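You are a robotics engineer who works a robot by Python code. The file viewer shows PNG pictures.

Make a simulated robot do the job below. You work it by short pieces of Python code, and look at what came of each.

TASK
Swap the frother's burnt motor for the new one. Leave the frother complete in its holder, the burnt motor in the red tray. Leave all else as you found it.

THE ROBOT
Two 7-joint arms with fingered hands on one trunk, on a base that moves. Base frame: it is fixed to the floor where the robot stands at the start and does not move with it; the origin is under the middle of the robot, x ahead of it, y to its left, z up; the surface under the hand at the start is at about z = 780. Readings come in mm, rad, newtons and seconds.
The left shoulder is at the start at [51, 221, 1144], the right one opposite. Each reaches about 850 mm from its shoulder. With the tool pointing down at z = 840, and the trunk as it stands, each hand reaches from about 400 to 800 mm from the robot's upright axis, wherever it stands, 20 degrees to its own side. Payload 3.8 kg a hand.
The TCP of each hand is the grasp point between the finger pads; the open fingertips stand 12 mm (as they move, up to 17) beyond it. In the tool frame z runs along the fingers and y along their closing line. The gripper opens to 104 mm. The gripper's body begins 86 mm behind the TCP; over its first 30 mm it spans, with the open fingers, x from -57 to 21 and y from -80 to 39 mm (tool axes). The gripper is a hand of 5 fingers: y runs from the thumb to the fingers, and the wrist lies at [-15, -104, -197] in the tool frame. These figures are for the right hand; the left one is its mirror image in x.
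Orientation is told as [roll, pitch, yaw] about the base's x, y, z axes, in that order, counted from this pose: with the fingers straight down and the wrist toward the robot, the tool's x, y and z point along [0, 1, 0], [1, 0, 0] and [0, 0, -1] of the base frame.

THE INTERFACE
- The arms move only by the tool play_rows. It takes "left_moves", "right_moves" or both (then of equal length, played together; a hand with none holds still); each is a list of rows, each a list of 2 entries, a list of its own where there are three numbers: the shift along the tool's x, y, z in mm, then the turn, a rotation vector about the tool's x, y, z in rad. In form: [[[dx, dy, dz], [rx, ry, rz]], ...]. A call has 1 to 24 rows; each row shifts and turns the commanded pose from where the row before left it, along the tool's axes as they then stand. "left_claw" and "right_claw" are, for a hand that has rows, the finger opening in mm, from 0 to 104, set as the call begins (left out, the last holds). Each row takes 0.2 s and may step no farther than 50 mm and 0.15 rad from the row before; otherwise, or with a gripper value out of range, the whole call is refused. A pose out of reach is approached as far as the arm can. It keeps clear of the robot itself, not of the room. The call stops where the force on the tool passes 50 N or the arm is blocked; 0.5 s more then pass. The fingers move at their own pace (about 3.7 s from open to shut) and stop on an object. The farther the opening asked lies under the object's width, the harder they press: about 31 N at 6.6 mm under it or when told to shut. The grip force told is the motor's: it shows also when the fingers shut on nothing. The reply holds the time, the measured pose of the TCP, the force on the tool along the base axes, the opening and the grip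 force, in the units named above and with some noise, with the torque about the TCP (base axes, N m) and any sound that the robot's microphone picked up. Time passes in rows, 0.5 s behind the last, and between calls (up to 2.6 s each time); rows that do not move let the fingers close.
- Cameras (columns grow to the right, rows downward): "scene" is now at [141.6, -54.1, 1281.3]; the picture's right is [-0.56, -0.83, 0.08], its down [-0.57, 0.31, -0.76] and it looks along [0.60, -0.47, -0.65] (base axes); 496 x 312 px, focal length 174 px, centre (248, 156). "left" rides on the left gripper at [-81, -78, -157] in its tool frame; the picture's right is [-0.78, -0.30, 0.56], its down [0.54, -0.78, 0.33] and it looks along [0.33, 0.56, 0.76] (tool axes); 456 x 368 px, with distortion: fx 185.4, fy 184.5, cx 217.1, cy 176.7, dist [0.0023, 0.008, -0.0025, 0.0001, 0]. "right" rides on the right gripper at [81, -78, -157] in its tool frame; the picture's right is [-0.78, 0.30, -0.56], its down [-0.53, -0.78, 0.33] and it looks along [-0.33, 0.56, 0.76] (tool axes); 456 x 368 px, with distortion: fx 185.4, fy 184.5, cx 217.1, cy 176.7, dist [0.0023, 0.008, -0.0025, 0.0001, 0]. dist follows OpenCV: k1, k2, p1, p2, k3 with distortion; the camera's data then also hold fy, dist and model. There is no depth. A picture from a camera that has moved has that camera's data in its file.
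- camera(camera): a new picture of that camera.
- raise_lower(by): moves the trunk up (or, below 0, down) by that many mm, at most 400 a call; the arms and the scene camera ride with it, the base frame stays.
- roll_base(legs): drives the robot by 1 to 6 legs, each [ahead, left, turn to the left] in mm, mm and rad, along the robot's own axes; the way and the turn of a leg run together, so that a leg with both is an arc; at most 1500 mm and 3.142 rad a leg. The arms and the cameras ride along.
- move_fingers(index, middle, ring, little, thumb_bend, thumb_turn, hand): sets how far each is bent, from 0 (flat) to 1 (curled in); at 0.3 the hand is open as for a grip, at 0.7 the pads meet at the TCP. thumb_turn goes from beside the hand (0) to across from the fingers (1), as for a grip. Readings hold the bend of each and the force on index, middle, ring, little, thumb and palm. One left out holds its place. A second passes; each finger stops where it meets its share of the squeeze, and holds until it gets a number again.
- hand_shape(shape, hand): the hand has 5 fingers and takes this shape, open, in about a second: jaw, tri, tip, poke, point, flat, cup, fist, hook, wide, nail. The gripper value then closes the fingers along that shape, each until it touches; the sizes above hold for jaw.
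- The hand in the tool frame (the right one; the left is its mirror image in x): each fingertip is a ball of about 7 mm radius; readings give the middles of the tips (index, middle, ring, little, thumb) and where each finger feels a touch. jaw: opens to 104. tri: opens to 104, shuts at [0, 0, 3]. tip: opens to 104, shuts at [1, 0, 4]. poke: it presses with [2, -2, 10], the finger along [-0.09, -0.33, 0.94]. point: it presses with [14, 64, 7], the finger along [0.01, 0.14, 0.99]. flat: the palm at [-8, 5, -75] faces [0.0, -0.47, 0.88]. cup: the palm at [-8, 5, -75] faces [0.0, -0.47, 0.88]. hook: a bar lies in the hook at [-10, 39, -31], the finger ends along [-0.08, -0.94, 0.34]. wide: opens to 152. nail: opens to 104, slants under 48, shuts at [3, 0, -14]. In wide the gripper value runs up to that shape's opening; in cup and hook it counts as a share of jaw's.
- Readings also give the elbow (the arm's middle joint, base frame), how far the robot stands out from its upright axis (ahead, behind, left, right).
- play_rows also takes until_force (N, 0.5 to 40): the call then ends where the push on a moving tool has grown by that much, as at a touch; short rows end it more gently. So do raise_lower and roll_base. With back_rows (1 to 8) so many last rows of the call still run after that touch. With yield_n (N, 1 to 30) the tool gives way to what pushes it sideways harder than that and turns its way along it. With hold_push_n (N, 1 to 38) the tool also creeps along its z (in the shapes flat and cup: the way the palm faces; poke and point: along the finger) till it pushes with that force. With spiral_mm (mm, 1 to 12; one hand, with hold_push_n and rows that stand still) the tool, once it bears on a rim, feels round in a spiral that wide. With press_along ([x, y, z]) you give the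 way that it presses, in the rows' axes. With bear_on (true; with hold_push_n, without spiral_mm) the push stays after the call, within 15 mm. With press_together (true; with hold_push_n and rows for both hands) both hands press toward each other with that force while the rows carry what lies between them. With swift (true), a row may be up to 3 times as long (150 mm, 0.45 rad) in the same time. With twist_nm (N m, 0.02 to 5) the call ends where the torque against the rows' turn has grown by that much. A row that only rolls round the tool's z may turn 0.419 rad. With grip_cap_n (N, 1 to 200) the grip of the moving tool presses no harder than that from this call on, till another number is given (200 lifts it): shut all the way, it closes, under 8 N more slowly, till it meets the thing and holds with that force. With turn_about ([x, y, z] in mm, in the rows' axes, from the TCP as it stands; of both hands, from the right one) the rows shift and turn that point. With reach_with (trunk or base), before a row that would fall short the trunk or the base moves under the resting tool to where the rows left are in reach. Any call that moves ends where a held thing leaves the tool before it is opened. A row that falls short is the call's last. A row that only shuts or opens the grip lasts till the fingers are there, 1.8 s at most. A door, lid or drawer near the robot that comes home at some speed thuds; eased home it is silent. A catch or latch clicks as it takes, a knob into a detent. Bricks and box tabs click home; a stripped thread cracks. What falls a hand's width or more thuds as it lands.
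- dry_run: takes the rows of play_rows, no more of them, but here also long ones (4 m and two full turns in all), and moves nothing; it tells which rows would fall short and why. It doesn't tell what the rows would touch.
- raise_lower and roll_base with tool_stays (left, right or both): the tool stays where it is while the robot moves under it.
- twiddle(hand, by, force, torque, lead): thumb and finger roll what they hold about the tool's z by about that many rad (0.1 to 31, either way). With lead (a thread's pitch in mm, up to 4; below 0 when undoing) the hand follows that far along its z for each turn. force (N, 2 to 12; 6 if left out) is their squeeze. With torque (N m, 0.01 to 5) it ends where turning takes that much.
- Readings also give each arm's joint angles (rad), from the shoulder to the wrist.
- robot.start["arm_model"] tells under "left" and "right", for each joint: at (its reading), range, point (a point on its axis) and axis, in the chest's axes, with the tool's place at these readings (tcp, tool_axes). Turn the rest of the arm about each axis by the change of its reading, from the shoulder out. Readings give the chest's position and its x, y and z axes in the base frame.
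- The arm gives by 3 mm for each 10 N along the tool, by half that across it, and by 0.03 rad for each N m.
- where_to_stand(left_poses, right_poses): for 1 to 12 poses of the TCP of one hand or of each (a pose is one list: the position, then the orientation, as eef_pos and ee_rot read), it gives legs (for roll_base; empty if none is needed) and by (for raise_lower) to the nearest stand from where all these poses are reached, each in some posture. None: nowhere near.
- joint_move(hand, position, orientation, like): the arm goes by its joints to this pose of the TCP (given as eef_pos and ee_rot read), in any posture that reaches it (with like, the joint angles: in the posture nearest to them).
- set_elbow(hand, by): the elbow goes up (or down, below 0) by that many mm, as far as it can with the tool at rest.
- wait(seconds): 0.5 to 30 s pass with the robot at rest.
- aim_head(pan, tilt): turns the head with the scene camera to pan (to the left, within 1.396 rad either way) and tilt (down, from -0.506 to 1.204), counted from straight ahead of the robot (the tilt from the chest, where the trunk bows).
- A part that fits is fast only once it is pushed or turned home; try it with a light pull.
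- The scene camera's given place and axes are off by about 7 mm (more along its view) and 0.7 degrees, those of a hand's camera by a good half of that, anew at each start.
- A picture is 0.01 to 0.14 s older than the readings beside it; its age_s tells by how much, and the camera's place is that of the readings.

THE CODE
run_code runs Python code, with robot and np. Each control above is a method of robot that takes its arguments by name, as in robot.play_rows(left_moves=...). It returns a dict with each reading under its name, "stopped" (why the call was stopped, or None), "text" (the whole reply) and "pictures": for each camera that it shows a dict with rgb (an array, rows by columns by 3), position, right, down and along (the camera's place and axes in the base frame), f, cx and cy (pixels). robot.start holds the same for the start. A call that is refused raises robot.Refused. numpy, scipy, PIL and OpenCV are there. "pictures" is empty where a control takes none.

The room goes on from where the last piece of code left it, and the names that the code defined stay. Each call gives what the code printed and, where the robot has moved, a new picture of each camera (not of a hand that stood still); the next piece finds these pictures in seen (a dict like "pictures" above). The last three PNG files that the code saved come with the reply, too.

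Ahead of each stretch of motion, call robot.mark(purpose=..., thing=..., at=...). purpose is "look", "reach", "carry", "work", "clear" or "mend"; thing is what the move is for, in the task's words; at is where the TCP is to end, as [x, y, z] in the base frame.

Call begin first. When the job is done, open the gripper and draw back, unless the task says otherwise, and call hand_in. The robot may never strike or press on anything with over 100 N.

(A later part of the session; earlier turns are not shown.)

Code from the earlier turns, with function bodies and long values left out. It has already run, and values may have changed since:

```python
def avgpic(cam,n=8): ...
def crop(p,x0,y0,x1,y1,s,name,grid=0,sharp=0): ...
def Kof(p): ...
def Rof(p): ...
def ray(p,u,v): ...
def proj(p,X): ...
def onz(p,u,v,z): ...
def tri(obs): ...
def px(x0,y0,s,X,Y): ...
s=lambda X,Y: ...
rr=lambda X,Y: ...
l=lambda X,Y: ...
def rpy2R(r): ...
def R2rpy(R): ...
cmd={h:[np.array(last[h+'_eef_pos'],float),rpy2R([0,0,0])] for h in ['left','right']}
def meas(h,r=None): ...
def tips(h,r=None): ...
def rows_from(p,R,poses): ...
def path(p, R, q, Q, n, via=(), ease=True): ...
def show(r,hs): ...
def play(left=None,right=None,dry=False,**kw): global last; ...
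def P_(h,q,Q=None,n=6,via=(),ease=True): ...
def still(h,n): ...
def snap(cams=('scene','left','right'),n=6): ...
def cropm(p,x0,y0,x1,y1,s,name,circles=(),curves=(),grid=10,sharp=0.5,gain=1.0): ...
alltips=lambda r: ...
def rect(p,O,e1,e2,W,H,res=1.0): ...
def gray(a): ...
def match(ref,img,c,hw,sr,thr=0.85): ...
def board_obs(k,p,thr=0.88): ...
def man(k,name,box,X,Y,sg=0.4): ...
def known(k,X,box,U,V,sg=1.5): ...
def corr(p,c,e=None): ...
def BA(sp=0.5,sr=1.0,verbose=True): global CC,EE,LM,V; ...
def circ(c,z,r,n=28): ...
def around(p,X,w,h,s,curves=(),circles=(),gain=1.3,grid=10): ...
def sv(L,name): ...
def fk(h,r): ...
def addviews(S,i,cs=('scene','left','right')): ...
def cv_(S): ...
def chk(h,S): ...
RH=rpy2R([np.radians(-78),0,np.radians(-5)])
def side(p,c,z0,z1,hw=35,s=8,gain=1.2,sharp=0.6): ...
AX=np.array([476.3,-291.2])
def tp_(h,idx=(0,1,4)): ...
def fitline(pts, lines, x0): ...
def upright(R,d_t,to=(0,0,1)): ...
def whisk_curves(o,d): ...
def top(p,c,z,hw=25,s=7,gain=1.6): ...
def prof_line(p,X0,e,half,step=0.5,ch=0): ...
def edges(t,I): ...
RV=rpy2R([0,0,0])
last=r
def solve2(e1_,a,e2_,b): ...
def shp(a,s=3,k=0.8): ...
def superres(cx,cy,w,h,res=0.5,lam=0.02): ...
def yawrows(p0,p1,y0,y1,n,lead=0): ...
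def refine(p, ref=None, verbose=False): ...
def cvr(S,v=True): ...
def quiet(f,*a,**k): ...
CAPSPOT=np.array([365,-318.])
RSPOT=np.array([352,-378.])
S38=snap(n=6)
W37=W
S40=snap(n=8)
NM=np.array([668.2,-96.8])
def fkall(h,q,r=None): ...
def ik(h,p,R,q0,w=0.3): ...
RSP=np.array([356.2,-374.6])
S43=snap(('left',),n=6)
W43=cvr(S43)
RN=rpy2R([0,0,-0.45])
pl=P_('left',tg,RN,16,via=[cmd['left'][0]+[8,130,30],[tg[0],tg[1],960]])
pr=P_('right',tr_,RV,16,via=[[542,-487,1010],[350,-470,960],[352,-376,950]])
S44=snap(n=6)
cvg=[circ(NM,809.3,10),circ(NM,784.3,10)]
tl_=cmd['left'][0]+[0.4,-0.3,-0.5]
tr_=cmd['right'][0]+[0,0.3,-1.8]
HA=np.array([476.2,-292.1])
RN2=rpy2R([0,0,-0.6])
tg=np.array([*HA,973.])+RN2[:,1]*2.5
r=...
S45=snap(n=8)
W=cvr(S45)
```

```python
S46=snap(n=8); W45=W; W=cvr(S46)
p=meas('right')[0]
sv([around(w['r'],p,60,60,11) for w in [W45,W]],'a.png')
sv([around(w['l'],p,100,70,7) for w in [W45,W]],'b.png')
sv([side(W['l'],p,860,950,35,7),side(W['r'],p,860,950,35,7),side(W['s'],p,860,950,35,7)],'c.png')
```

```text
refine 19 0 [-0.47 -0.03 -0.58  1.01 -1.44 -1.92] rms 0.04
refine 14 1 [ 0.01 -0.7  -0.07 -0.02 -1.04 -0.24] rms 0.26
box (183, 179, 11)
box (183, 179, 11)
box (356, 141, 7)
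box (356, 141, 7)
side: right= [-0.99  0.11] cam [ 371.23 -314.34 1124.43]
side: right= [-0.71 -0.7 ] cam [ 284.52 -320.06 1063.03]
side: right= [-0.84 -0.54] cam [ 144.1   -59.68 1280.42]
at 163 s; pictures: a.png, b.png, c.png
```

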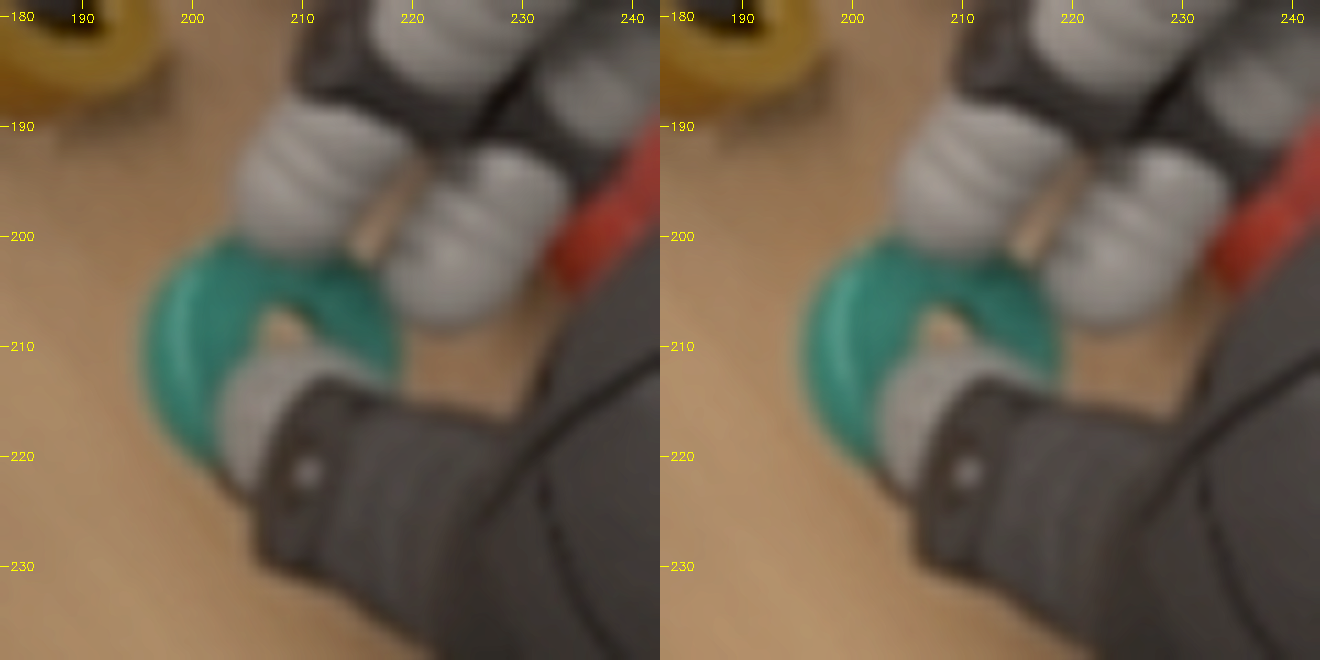

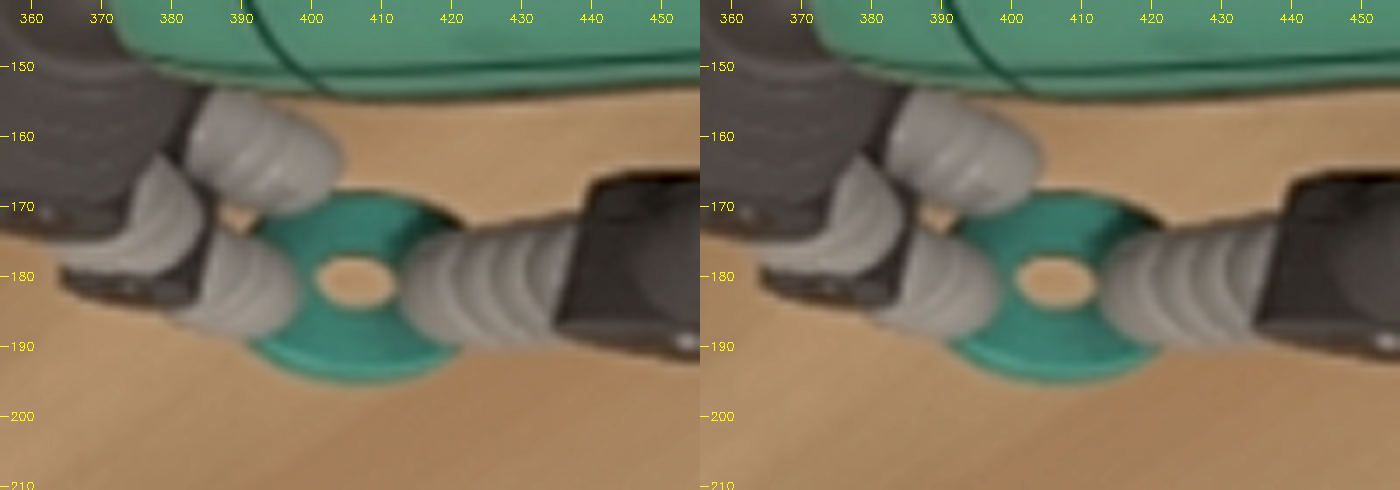

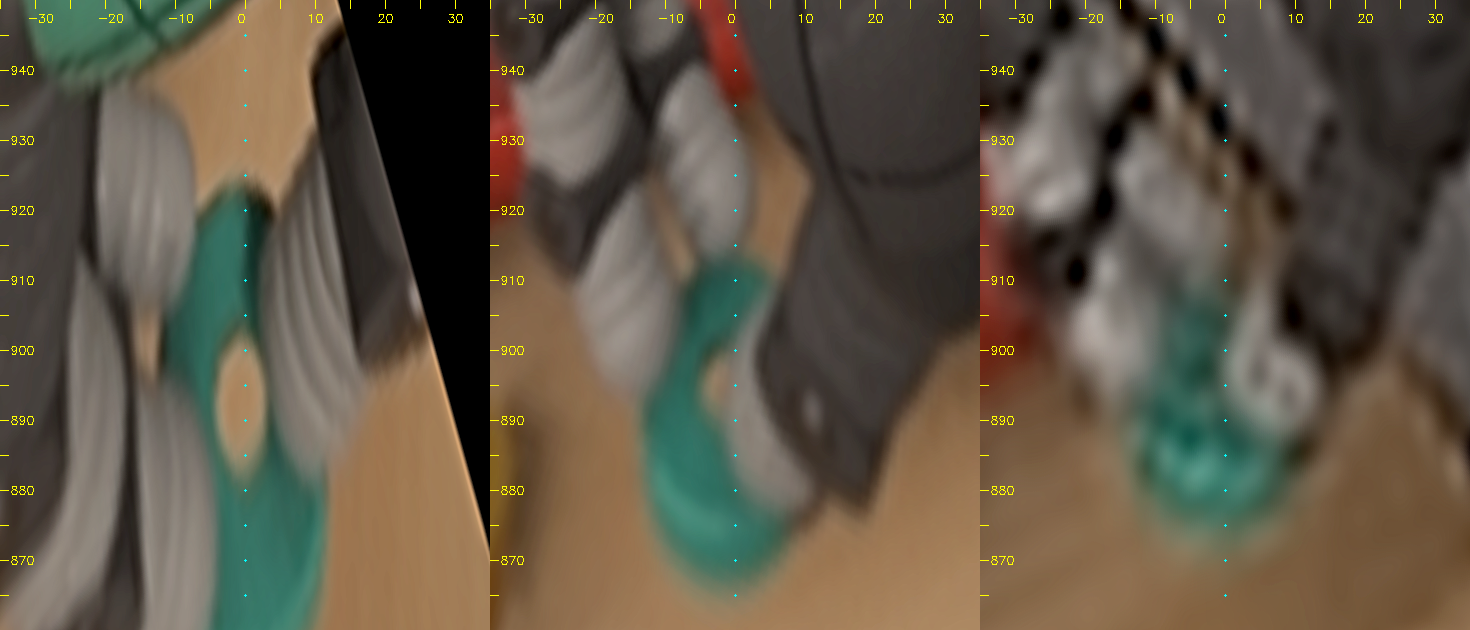

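```python
robot.mark(purpose='mend',thing="green motor cushion",at=[360.,-390.,791.])
t1=np.array([360,-390,808.])
r=quiet(play,right=P_('right',t1,RV,6))
r=play(right=P_('right',t1-[0,0,11],RV,4,ease=False),until_force=1.5)
S47=snap(n=6); W=cvr(S47); chk('right',S47)
p=meas('right')[0]
sv([around(W['r'],p,60,60,11),around(W['l'],p,60,60,11)],'a.png')
sv([top(W['r'],p,790.5,25,7,1.2),top(W['l'],p,790.5,25,7,1.2)],'b.png')
```

```text
t 165.0 None R [359.2, -389.1, 808.5] 0.0 F [0.5, 0.1, 0.1] T [-0.02, 0.02, -0.02] w 13.1 | L [477.4, -294.2, 971.8] [-0.7, -0.6, -0.4] []
t 166.7 stopped: stopped in row 4 (right hand): the force on the tool changed by as much as was asked; the commanded pose now lies on the row's line, as far along as the tool got
right pos [360.8, -389.6, 797.1] rot [-0.002, 0.002, 0.0] F [0.7, -0.4, 1.6] T [0.0, 0.0, 0.0] w 13.1 gf 10.2 ff [3.7, 3.4, 0.1, 0.0, 6.8, 0.0]
   tips [[9.1, 12.3, 2.8], [-9.0, 14.6, 3.5], [-25.8, -4.1, -64.9], [-37.5, -6.4, -71.2], [-0.2, -9.9, 2.4]]
  > left_touch: [[-5.9, 5.8, 3.5], [6.9, 6.6, 3.7], -, -, [-0.4, -10.9, 3.4]]
  > right_touch: [[6.7, 12.9, 9.9], [-4.5, 11.6, 10.5], -, -, [-3.5, -11.2, 9.9]]
  > right joints allow a turn about the tool's z of: [2.094, -3.316]
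  > stopped in row 4 (right hand): the force on the tool changed by as much as was asked; the commanded pose now lies on the row's line, as far along as the tool got
refine 19 0 [-0.41 -0.06 -0.54  1.06 -1.32 -1.89] rms 0.04
refine 10 1 [ 0.65 -0.84 -0.19  0.84 -0.76  0.45] rms 0.06
right cmd [ 360.8 -389.6  797.1] fk [ 360.87 -389.92  798.67] meas [ 360.8 -389.6  797.1] cam [ 359.69 -389.81  798.11]
box (184, 179, 11)
box (359, 179, 11)
at 167 s; pictures: scene, right, a.png, b.png
```

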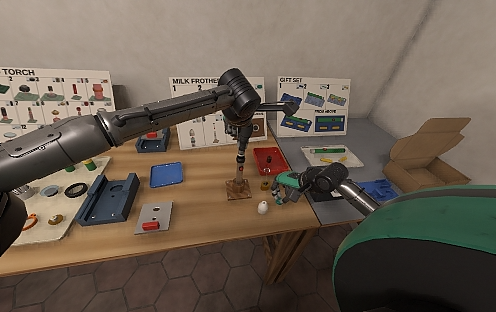

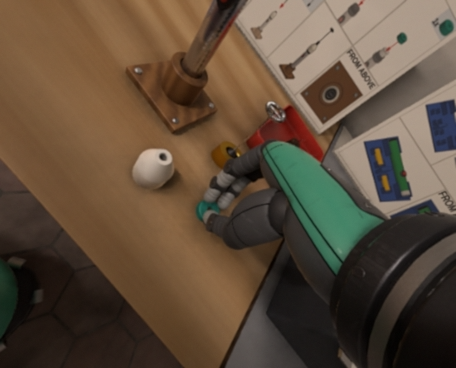

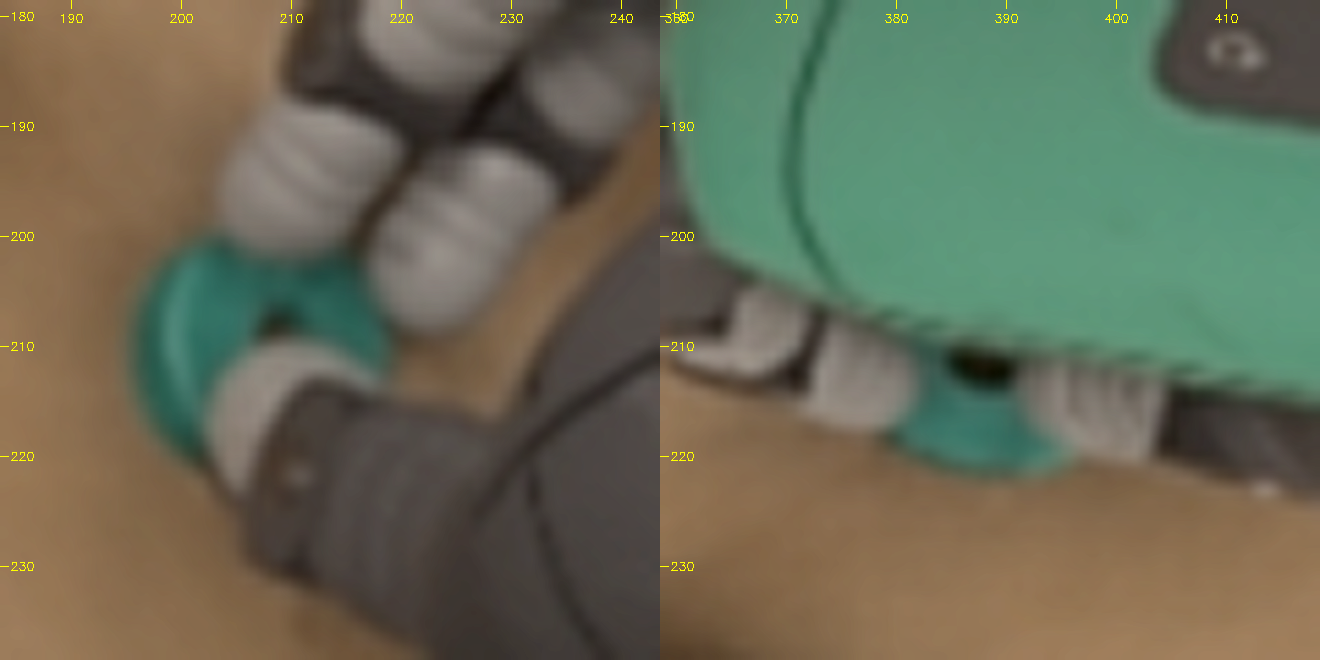

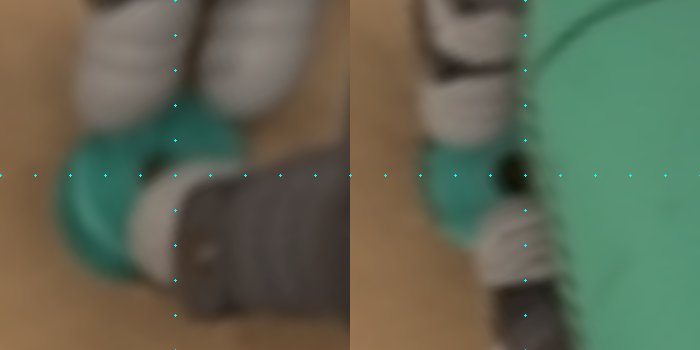

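```python
cmd['right'][0]=np.array([360,-390,797.6])
t1=cmd['left'][0]+[0.9,1.1,-3]; t2=t1-[0,0,19]
robot.mark(purpose='carry',thing="new motor",at=[float(x) for x in t2])
r=quiet(play,left=P_('left',t1,None,3),right=P_('right',cmd['right'][0]+[0,0,1.5],None,3),right_claw=34)
r=play(left=P_('left',t2,None,8,ease=False),until_force=2.5)
S48=snap(n=8); W=cvr(S48); chk('left',S48); chk('right',S48)
sv([side(W['l'],HA,890,990,30,7),side(W['s'],HA,890,990,30,7)],'a.png')
p=meas('right')[0]
sv([around(W['l'],[*HA,945],70,70,10,[circ(HA,953,10)],gain=1.6),around(W['r'],p,70,70,10,[circ(p,790.5,12.2)],tp_('right'))],'b.png')
```

```text
t 168.4 None R [359.6, -388.9, 799.6] 0.0 F [-0.4, 0.3, 0.5] T [-0.04, 0.02, 0.0] w 34.2 | L [478.6, -293.5, 969.3] [-0.6, 0.0, 0.1] []
t 170.8 stopped: stopped in row 8 (left hand): the force on the tool changed by as much as was asked; the commanded pose now lies on the row's line, as far along as the tool got
left pos [477.4, -293.1, 951.1] rot [0.003, -0.002, -0.597] F [0.3, -0.1, 0.9] T [0.01, 0.02, -0.01] w 10.7 gf 10.1 ff [4.4, 7.2, 0.0, 0.0, 9.7, 0.0]
   tips [[-8.8, 10.0, 4.2], [8.4, 11.4, 4.4], [25.2, -3.9, -65.7], [36.4, -5.9, -71.7], [0.0, -16.0, 2.6]]
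  > left_touch: [[-6.0, 5.8, 3.8], [5.9, 7.3, 5.1], -, -, [0.3, -11.1, 3.0]]
  > left joints allow a turn about the tool's z of: [1.047, -0.175]
  > stopped in row 8 (left hand): the force on the tool changed by as much as was asked; the commanded pose now lies on the row's line, as far along as the tool got
refine 19 0 [-0.29 -0.49 -1.45  3.39 -2.63  0.68] rms 0.05
refine 10 1 [ 0.4   0.71  0.37 -0.03 -1.04 -0.77] rms 0.05
left cmd [ 477.4 -293.1  951.1] fk [ 476.69 -294.31  951.62] meas [ 477.4 -293.1  951.1] cam [ 476.27 -292.05  950.9 ]
right cmd [ 360.  -390.   799.1] fk [ 359.95 -389.97  799.33] meas [ 359.6 -388.9  799.6] cam [ 360.19 -388.51  801.01]
side: right= [ 0.2  -0.98] cam [ 371.1  -313.21 1103.54]
side: right= [-0.57 -0.82] cam [ 144.    -59.68 1280.12]
box (189, 175, 10)
box (179, 174, 10)
at 171 s; pictures: scene, right, left, a.png, b.png
```

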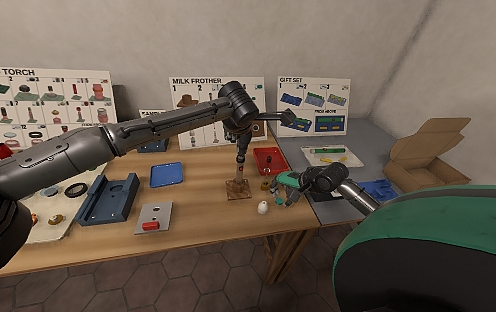

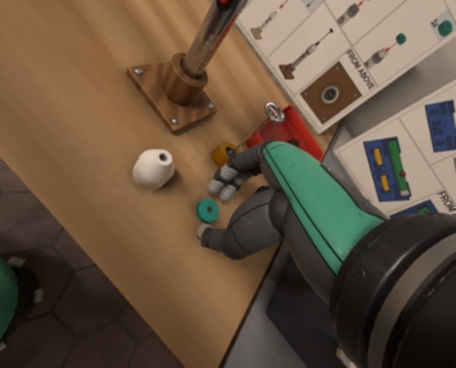

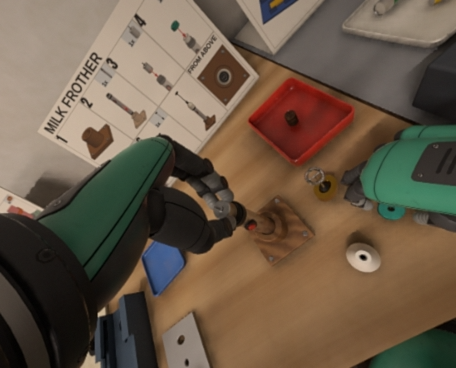

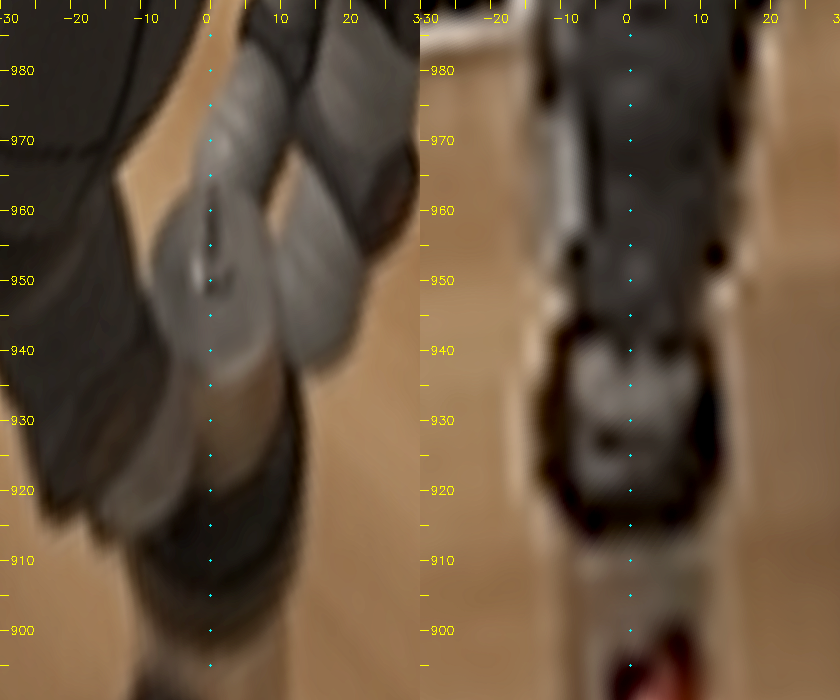

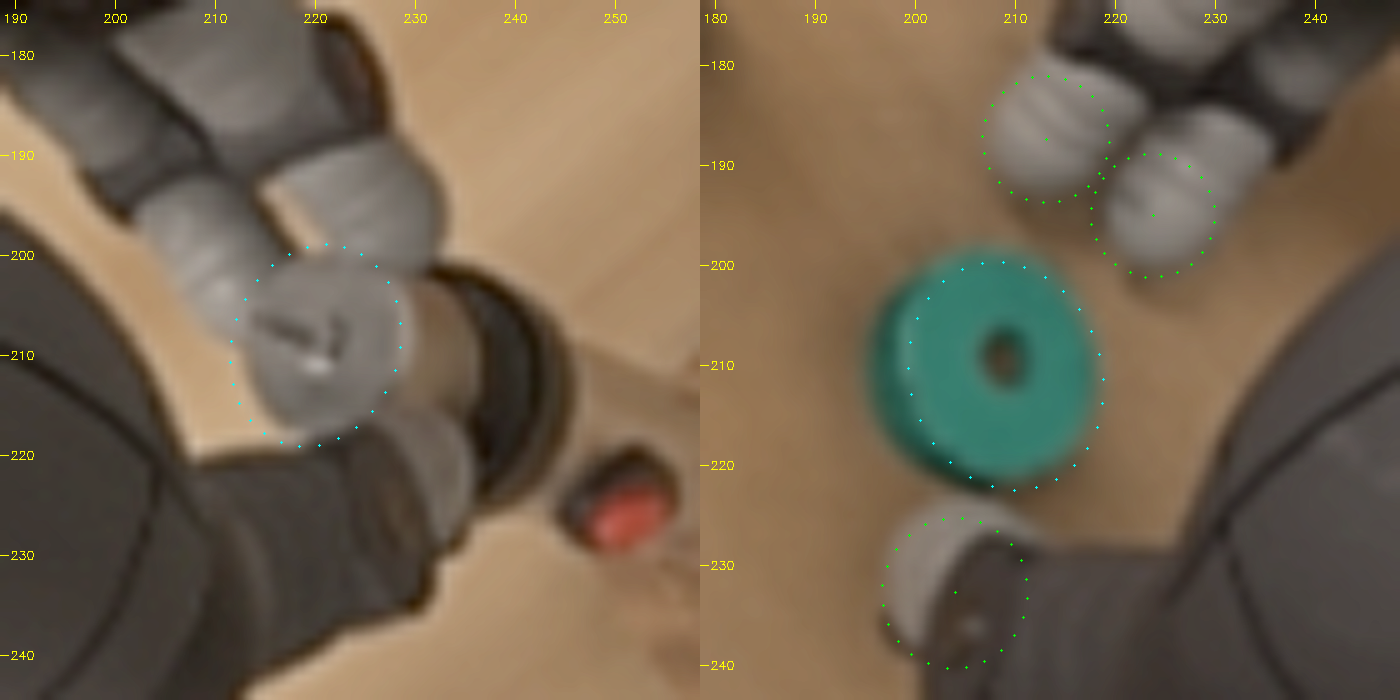

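```python
cmd['left'][0]=np.array([478.2,-292.6,951.8])
robot.mark(purpose='clear',thing="new motor",at=[478.,-292.,990.])
r=quiet(play,left=still('left',3),left_claw=38,right=P_('right',[362.4,-388.6,794],None,3))
r=quiet(play,right=P_('right',[362.4,-388.6,789],None,2,ease=False),until_force=2.5)
hold=np.array([*HA,862.]); preH=hold-RH[:,2]*55; tl_=hold-RH@np.array([0.5,-0.5,2.2])
robot.mark(purpose='reach',thing="frother's handle",at=[float(x) for x in tl_])
pl=P_('left',preH,RH,12,via=[[478,-292,1030],[492,-175,930]],ease=False)+path(preH,RH,tl_,RH,4)
print(np.array([p for p,_ in pl]).round(0).tolist())
_=play(left=pl,dry=True)
r=play(left=pl)
S49=snap(n=8); W=cvr(S49); chk('left',S49); chk('right',S49); show(r,['right'])
sv([side(W37['l'],HA,830,980,35,6),side(W['l'],HA,830,980,35,6),side(W['r'],HA,830,980,35,6)],'a.png')
p=meas('right')[0]
sv([around(W['l'],[*HA,862],70,70,10,[circ(HA,862,11.5)],tp_('left')),around(W['r'],p,70,70,10,[circ(p-[2,0,0],790.5,12.2)],tp_('right'))],'b.png')
print(tips('left')[[0,1,4]])
```

```text
t 171.9 None R [362.8, -386.6, 794.5] 0.0 F [-0.3, -0.5, 0.7] T [0.01, -0.03, -0.01] w 34.2 | L [477.0, -292.1, 952.2] [-0.3, 0.3, 0.4] []
t 173.1 stopped in row 2 (right hand): the force on the tool changed by as much as was asked; the commanded pose now lies on the row's line, as far along as the tool got R [363.3, -387.7, 792.4] 0.0 F [0.3, -0.3, 0.9] T [0.0, 0.0, 0.01] w 34.3 | L [476.8, -292.1, 952.3] [0.3, -0.4, -0.3] []
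[[478.0, -291.0, 966.0], [479.0, -282.0, 978.0], [481.0, -268.0, 980.0], [482.0, -255.0, 974.0], [483.0, -243.0, 965.0], [484.0, -234.0, 953.0], [485.0, -226.0, 941.0], [485.0, -221.0, 927.0], [485.0, -220.0, 912.0], [484.0, -222.0, 898.0], [483.0, -229.0, 884.0], [481.0, -239.0, 873.0], [480.0, -248.0, 872.0], [479.0, -264.0, 868.0], [478.0, -281.0, 865.0], [477.0, -290.0, 863.0]]
every row is in reach
left fingertips at the last pose, as now bent (base frame): [[502.0, -298.0, 871.0], [503.0, -295.0, 855.0], [475.0, -231.0, 850.0], [474.0, -222.0, 841.0], [450.0, -291.0, 862.0]]
t 176.6 stopped: None
left pos [477.1, -290.3, 863.2] rot [-1.363, -0.005, -0.084] F [0.2, -1.1, 0.0] T [0.0, 0.02, 0.03] w 36.1 gf 0.0 ff [0.0, 0.0, 0.0, 0.2, 0.1, 0.1]
   tips [[-9.0, 25.7, 4.5], [8.0, 26.1, 3.8], [25.3, -7.2, -54.8], [36.4, -9.2, -62.0], [0.2, -27.0, 3.6]]
  > right_touch: [[13.0, 24.8, 12.5], -, -, -, -]
  > left joints allow a turn about the tool's z of: [1.222, -2.094]
refine 20 2 [ 0.32 -0.2  -0.68  0.62  0.2   0.  ] rms 0.06
refine 10 1 [ 0.55 -0.34 -0.43  1.2  -1.   -1.06] rms 0.08
left cmd [ 476.88 -290.1   862.95] fk [ 477.02 -291.03  864.12] meas [ 477.1 -290.3  863.2] cam [ 476.09 -288.62  863.74]
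right cmd [ 363.3 -387.7  792.4] fk [ 363.1  -387.95  792.15] meas [ 363.4 -387.6  792.3] cam [ 362.84 -388.61  792.78]
t 176.6 stopped: None
right pos [363.4, -387.6, 792.3] rot [-0.002, 0.001, 0.0] F [0.6, -0.7, -0.2] T [-0.02, 0.02, -0.01] w 34.4 gf 0.1 ff [0.7, 0.1, 0.0, 0.0, 0.0, 0.0]
   tips [[8.4, 24.2, 3.7], [-7.8, 23.8, 4.5], [-24.5, -7.2, -55.4], [-36.8, -9.0, -62.7], [0.1, -25.4, 3.2]]
  > right_touch: [[13.0, 24.8, 12.5], -, -, -, -]
  > left joints allow a turn about the tool's z of: [1.222, -2.094]
side: right= [-0.91 -0.42] cam [ 411.34 -150.27  965.09]
side: right= [-0.91 -0.41] cam [ 412.24 -149.75  969.3 ]
side: right= [ 0.09 -1.  ] cam [ 284.61 -308.95  951.19]
box (186, 174, 10)
box (178, 173, 10)
[[ 502.14 -298.69  871.21]
 [ 502.98 -294.55  854.72]
 [ 449.91 -291.5   862.13]]
at 177 s; pictures: scene, right, left, a.png, b.png
```

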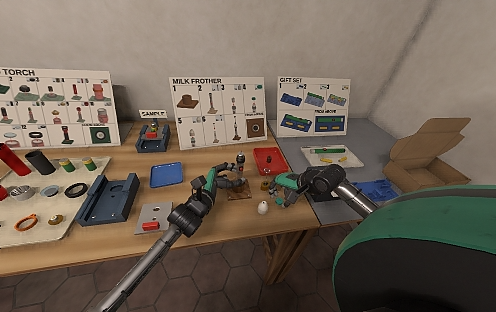

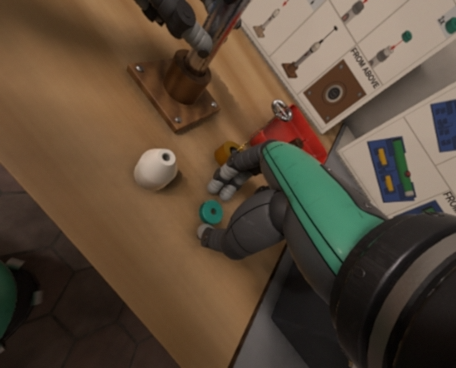

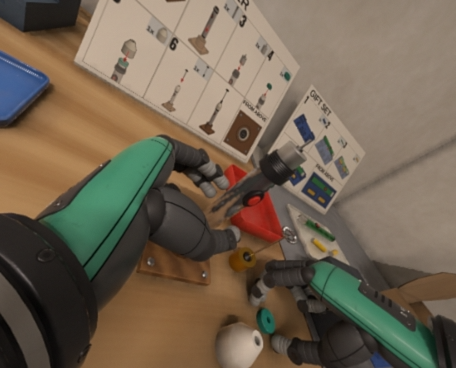

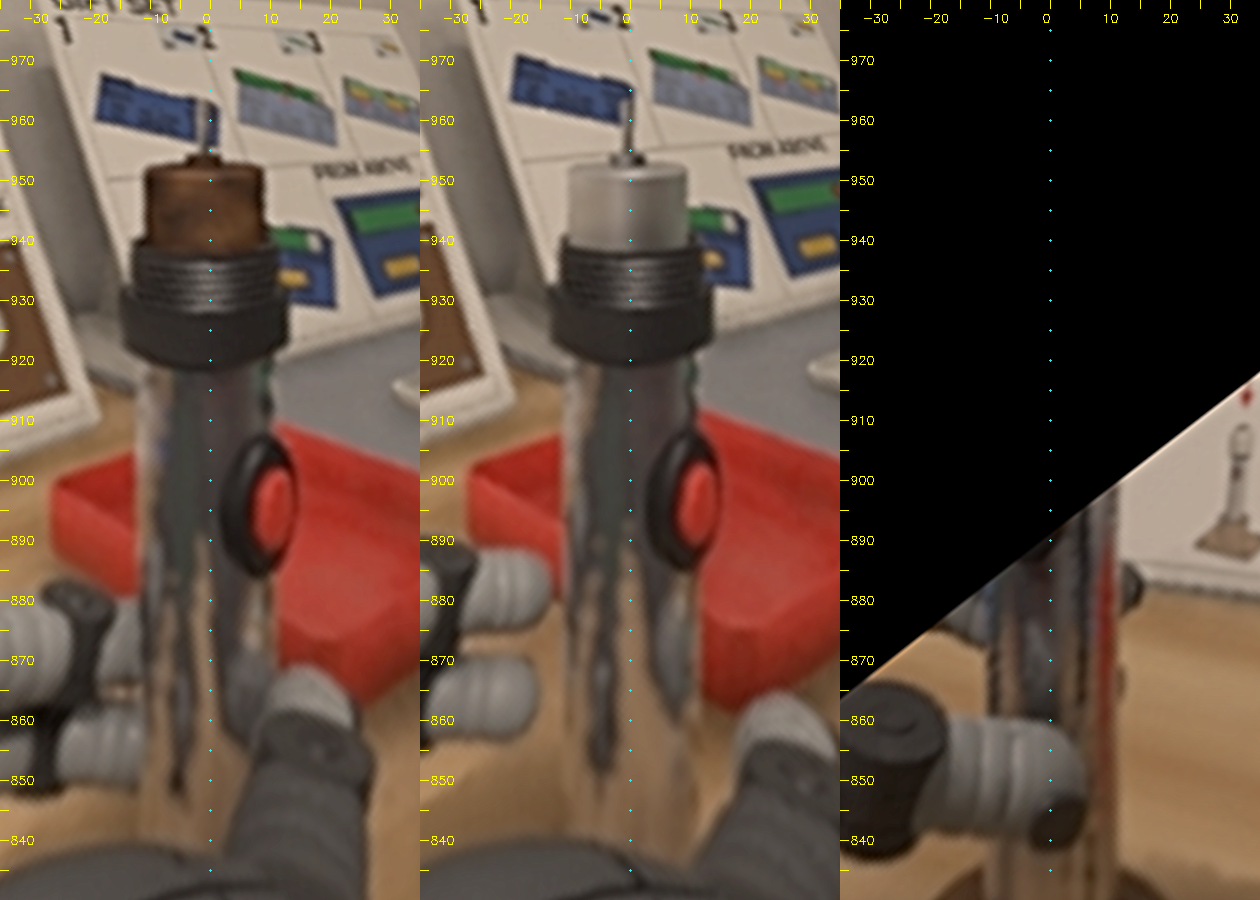

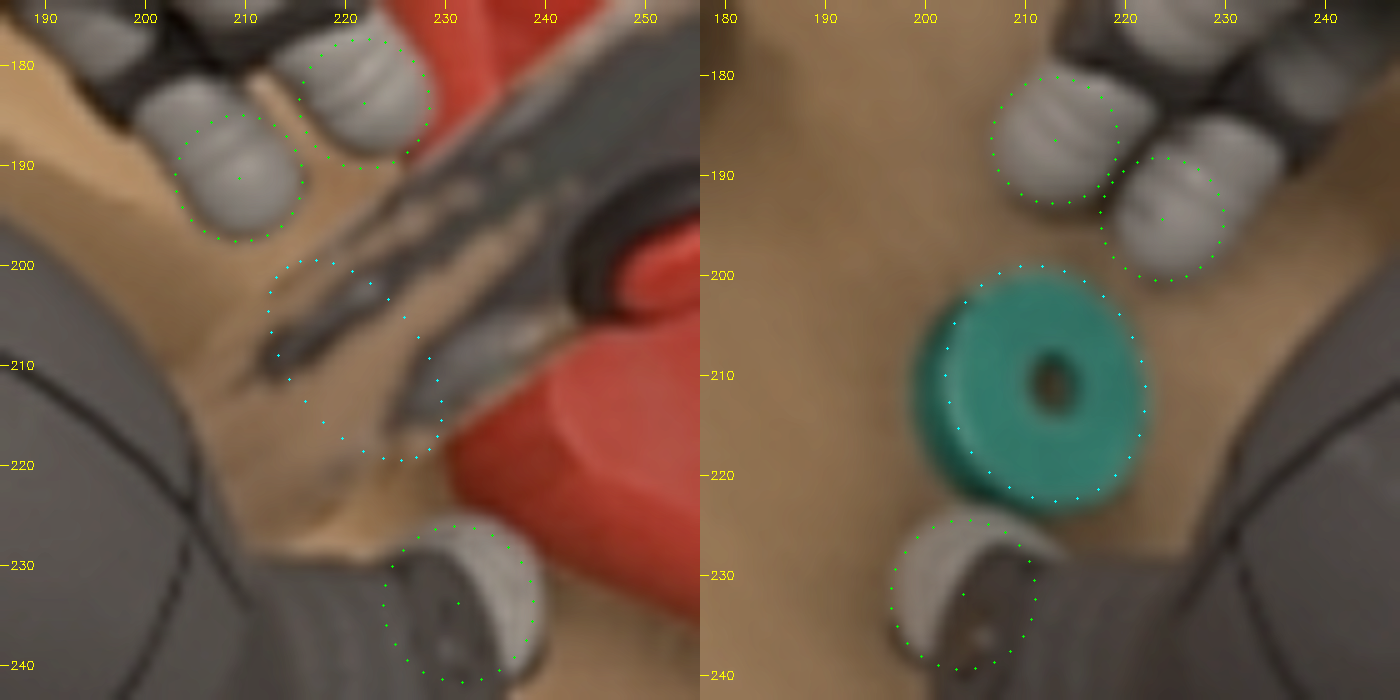

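```python
r=play(left=still('left',1),left_claw=0,grip_cap_n=18)
robot.mark(purpose='reach',thing="green motor cushion",at=[363.,-388.,791.])
cmd['right'][0]=np.array([362.4,-388.6,792.3])
r=play(right=still('right',3),hold_push_n=5)
r=play(right=still('right',6),right_claw=0,grip_cap_n=6,hold_push_n=5)
S50=snap(n=8); W49=W; W=cvr(S50); chk('left',S50); chk('right',S50)
sv([side(W49['l'],HA,830,980,35,6),side(W['l'],HA,830,980,35,6),side(W49['r'],HA,830,980,35,6),side(W['r'],HA,830,980,35,6)],'a.png')
p=meas('right')[0]
sv([around(W['l'],p,70,70,10),around(W['r'],p,70,70,10,[circ(p-[2,0,0],790.5,12.2)],tp_('right'))],'b.png')
```

```text
t 178.1 stopped: None
left pos [477.0, -290.2, 863.3] rot [-1.36, -0.005, -0.083] F [-0.6, 0.2, 0.8] T [-0.02, 0.0, -0.03] w 16.1 gf 17.8 ff [8.7, 8.2, 0.0, 0.0, 16.7, 0.1]
   tips [[-9.2, 12.7, 4.1], [8.9, 14.2, 3.4], [25.0, -6.7, -60.2], [35.8, -6.2, -67.8], [-0.7, -19.0, 1.8]]
  > left_mean force: [0.29, -0.05, 0.18]
  > left_touch: [[-9.4, 8.5, 1.8], [9.0, 10.2, 2.8], -, -, [0.0, -13.2, 2.3]]
  > right_mean force: [0.24, 0.02, 0.68]
  > right_touch: [[11.7, 25.1, 12.3], -, -, -, -]
  > left joints allow a turn about the tool's z of: [1.222, -2.094]
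t 179.2 stopped: None
right pos [363.6, -387.7, 792.1] rot [-0.002, 0.001, 0.0] F [-0.1, -0.4, 5.7] T [0.03, 0.07, -0.01] w 34.8 gf 0.0 ff [1.4, 0.3, 0.1, 0.1, 3.3, 0.0]
   tips [[8.9, 24.4, 4.2], [-7.8, 23.8, 4.5], [-24.5, -7.2, -55.4], [-36.8, -9.0, -62.7], [0.1, -25.4, 3.2]]
  > left_mean force: [0.3, -0.3, 0.54]
  > left_touch: [[-9.4, 9.8, 1.9], [8.8, 10.2, 3.4], -, -, [-0.2, -12.8, 2.5]]
  > right_mean force: [-0.03, -0.25, 4.19]
  > right_touch: [[12.0, 24.0, 11.9], [-12.8, 22.2, 12.4], -, -, [4.6, -27.1, 11.7]]
  > right joints allow a turn about the tool's z of: [2.094, -3.491]
t 181.8 stopped: None
right pos [362.2, -388.3, 792.3] rot [0.001, -0.001, 0.001] F [0.7, -0.3, 5.9] T [0.01, -0.04, 0.02] w 13.8 gf 5.8 ff [6.9, 2.5, 0.1, 0.0, 6.3, 0.0]
   tips [[9.2, 11.0, 4.8], [-7.9, 14.4, 4.5], [-25.2, -6.1, -64.6], [-37.4, -5.9, -69.0], [-0.4, -20.2, 3.1]]
  > left_mean force: [0.4, -0.53, 0.34]
  > left_touch: [[-8.8, 8.8, 2.5], [9.5, 10.2, 3.1], -, -, [0.3, -13.4, 1.1]]
  > right_mean force: [1.07, 0.17, 5.08]
  > right_touch: [[5.8, 9.7, 8.7], [-6.3, 8.2, 4.8], -, -, [0.2, -14.2, 4.6]]
  > right joints allow a turn about the tool's z of: [2.094, -3.491]
refine 20 2 [ 0.24 -0.21 -0.8   0.49  0.07 -0.17] rms 0.07
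refine 10 0 [ 0.26 -0.3   0.03  0.78 -0.73  0.23] rms 0.04
left cmd [ 476.88 -290.1   862.95] fk [ 475.67 -290.28  863.89] meas [ 477.  -290.1  863.2] cam [ 476.05 -288.34  863.61]
right cmd [ 362.2 -388.3  792.3] fk [ 362.03 -388.22  793.92] meas [ 362.2 -388.3  792.3] cam [ 362.64 -386.96  792.2 ]
side: right= [-0.91 -0.41] cam [ 412.24 -149.75  969.3 ]
side: right= [-0.91 -0.41] cam [ 412.02 -149.51  969.31]
side: right= [ 0.09 -1.  ] cam [ 284.61 -308.95  951.19]
side: right= [ 0.08 -1.  ] cam [ 284.15 -307.8   950.16]
box (234, 282, 10)
box (179, 175, 10)
at 182 s; pictures: scene, right, left, a.png, b.png
```

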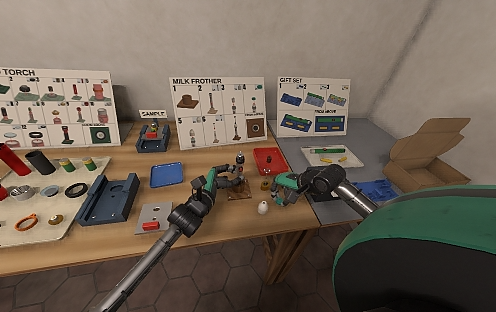

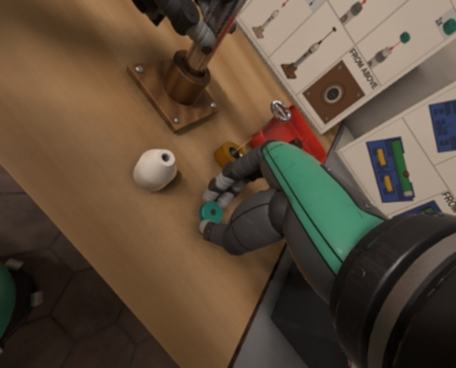

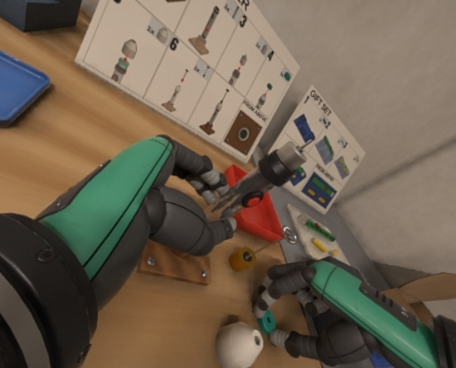

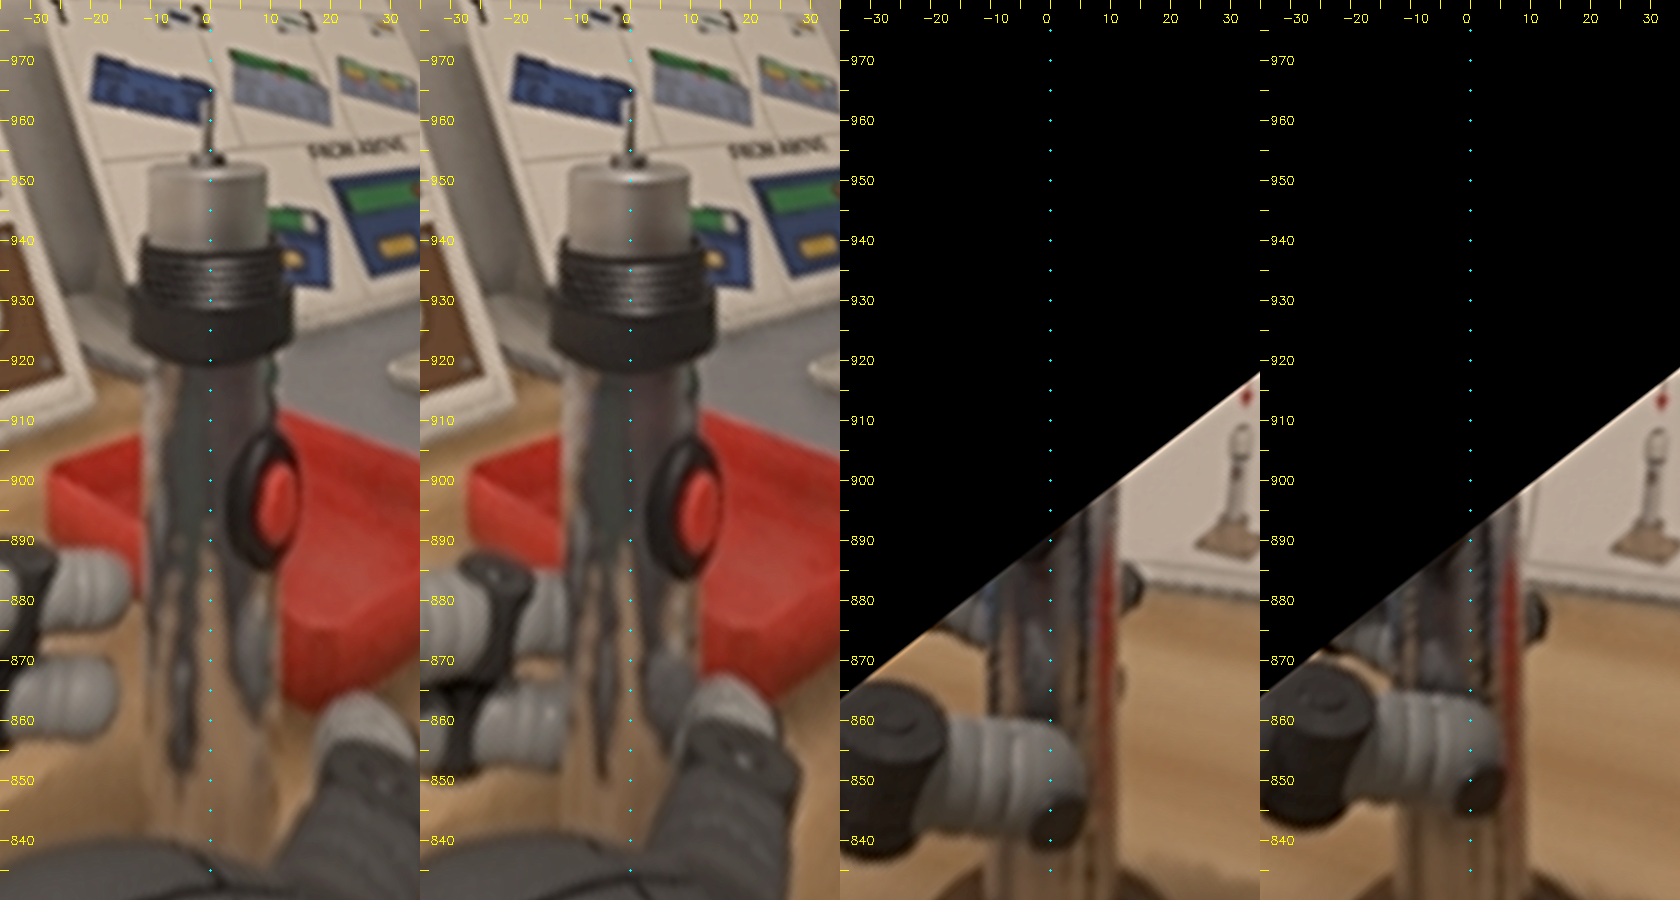

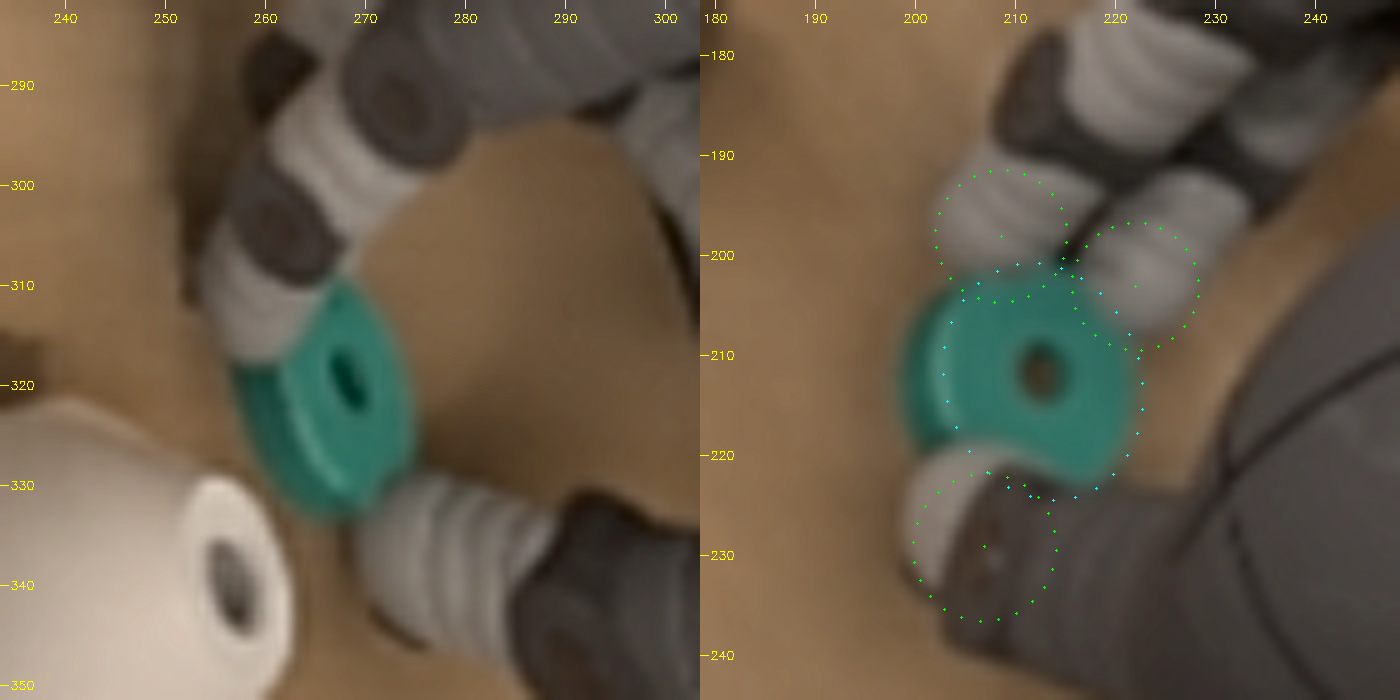

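```python
MO=np.array([474.9,-289.0])
cmd['right'][0]=np.array([362.4,-388.6,790.6])
tg=np.array([MO[0]+2.3,MO[1]-0.5,980.])
robot.mark(purpose='carry',thing="green motor cushion",at=[float(x) for x in tg-[0,0,22]])
r=play(right=P_('right',cmd['right'][0]+[0,0,14],None,3,ease=False))
tz=[t[2] for t in r['right_touch'] if t is not None and not isinstance(t,str)]; print(r['right_touch'])
if len(tz)>=2 and max(tz)<7:
    p0=cmd['right'][0]
    r=play(right=P_('right',tg,RV,11,via=[[355,-388,1010],[tg[0]-10,tg[1]-10,1030]]))
S51=snap(n=8); W=cvr(S51); chk('right',S51)
p=meas('right')[0]
sv([side(W['l'],MO,910,1000,40,8),side(W['r'],MO,910,1000,40,8),side(W['s'],MO,910,1000,30,8)],'a.png')
sv([around(W['r'],p,70,70,10,[circ(MO,953,10),circ(MO,940,12),circ(MO,932,13.7)])],'b.png')
```

```text
t 183.0 stopped: stopped in row 3 (right hand): the held thing left the tool; the commanded pose is now the measured one
right pos [361.9, -388.0, 804.9] rot [0.001, 0.002, 0.0] F [-0.4, 0.2, -0.5] T [-0.02, 0.0, 0.01] w 4.5 gf 0.1 ff [0.0, 0.1, 0.1, 0.0, 0.0, 0.0]
   tips [[8.9, 4.5, 3.8], [-9.1, 8.7, 3.5], [-24.8, -6.3, -58.3], [-36.0, -7.8, -64.0], [-1.1, -11.9, 3.1]]
  > left_touch: [[-7.4, 9.4, 1.9], [9.0, 9.6, 2.3], -, -, [0.3, -12.3, 2.1]]
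  > right joints allow a turn about the tool's z of: [2.094, -3.491]
  > stopped in row 3 (right hand): the held thing left the tool; the commanded pose is now the measured one
Traceback (most recent call last):
  File "code69", line 7, in <module>
    tz=[t[2] for t in r['right_touch'] if t is not None and not isinstance(t,str)]; print(r['right_touch'])
                      ~^^^^^^^^^^^^^^^
KeyError: 'right_touch'
at 183 s; pictures: scene, right
```

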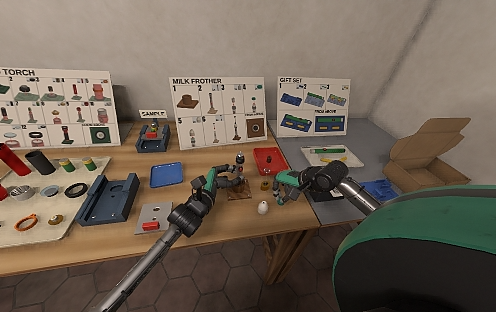

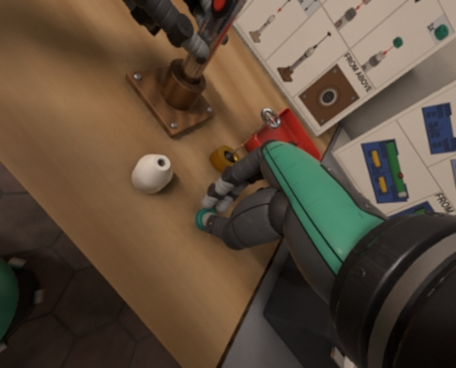

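```python
robot.mark(purpose='mend',thing="green motor cushion",at=[361.,-388.,790.])
cmd['right'][0]=np.array([361.6,-388.6,804.9])
r=quiet(play,right=P_('right',[340,-388,815],None,3),right_claw=36)
r=robot.hand_shape(shape='nail',hand='right'); last=r; show(r,['right'])
S52=snap(n=8); W=cvr(S52); chk('right',S52)
sv([top(W['r'],[361,-388],790,25,8,1.2),top(W['l'],[361,-388],790,25,8,1.2),top(W['s'],[361,-388],790,25,8,1.2)],'a.png')
```

```text
t 184.1 None R [340.4, -386.8, 814.4] 0.0 F [-0.3, 0.1, 0.5] T [0.0, -0.01, 0.01] w 34.6 | L [477.2, -290.3, 863.4] [-0.4, -0.6, 2.5] []
t 185.0 stopped: None
right pos [340.6, -386.9, 814.3] rot [0.001, 0.002, 0.0] F [-0.2, 0.3, 0.4] T [-0.01, 0.0, 0.02] w 92.2 gf 0.0 ff [0.0, 0.0, 0.0, 0.0, 0.0, 0.0]
   tips [[-1.2, 58.4, 2.3], [-9.0, -3.0, -44.9], [-25.1, -6.2, -55.9], [-35.2, -8.1, -62.2], [-0.1, -59.0, 1.6]]
  > left_touch: [[-7.8, 8.9, 1.8], [8.4, 9.6, 3.0], -, -, [-0.2, -13.1, 2.0]]
refine 20 2 [ 0.28 -0.07 -0.73  0.77 -0.01 -0.08] rms 0.06
refine 12 1 [ 0.23 -0.06 -0.12  0.72 -1.93 -0.49] rms 0.06
right cmd [ 340. -388.  815.] fk [ 339.55 -387.41  815.51] meas [ 340.6 -386.9  814.3] cam [ 340.69 -387.04  814.86]
at 187 s; pictures: scene, right, a.png
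```

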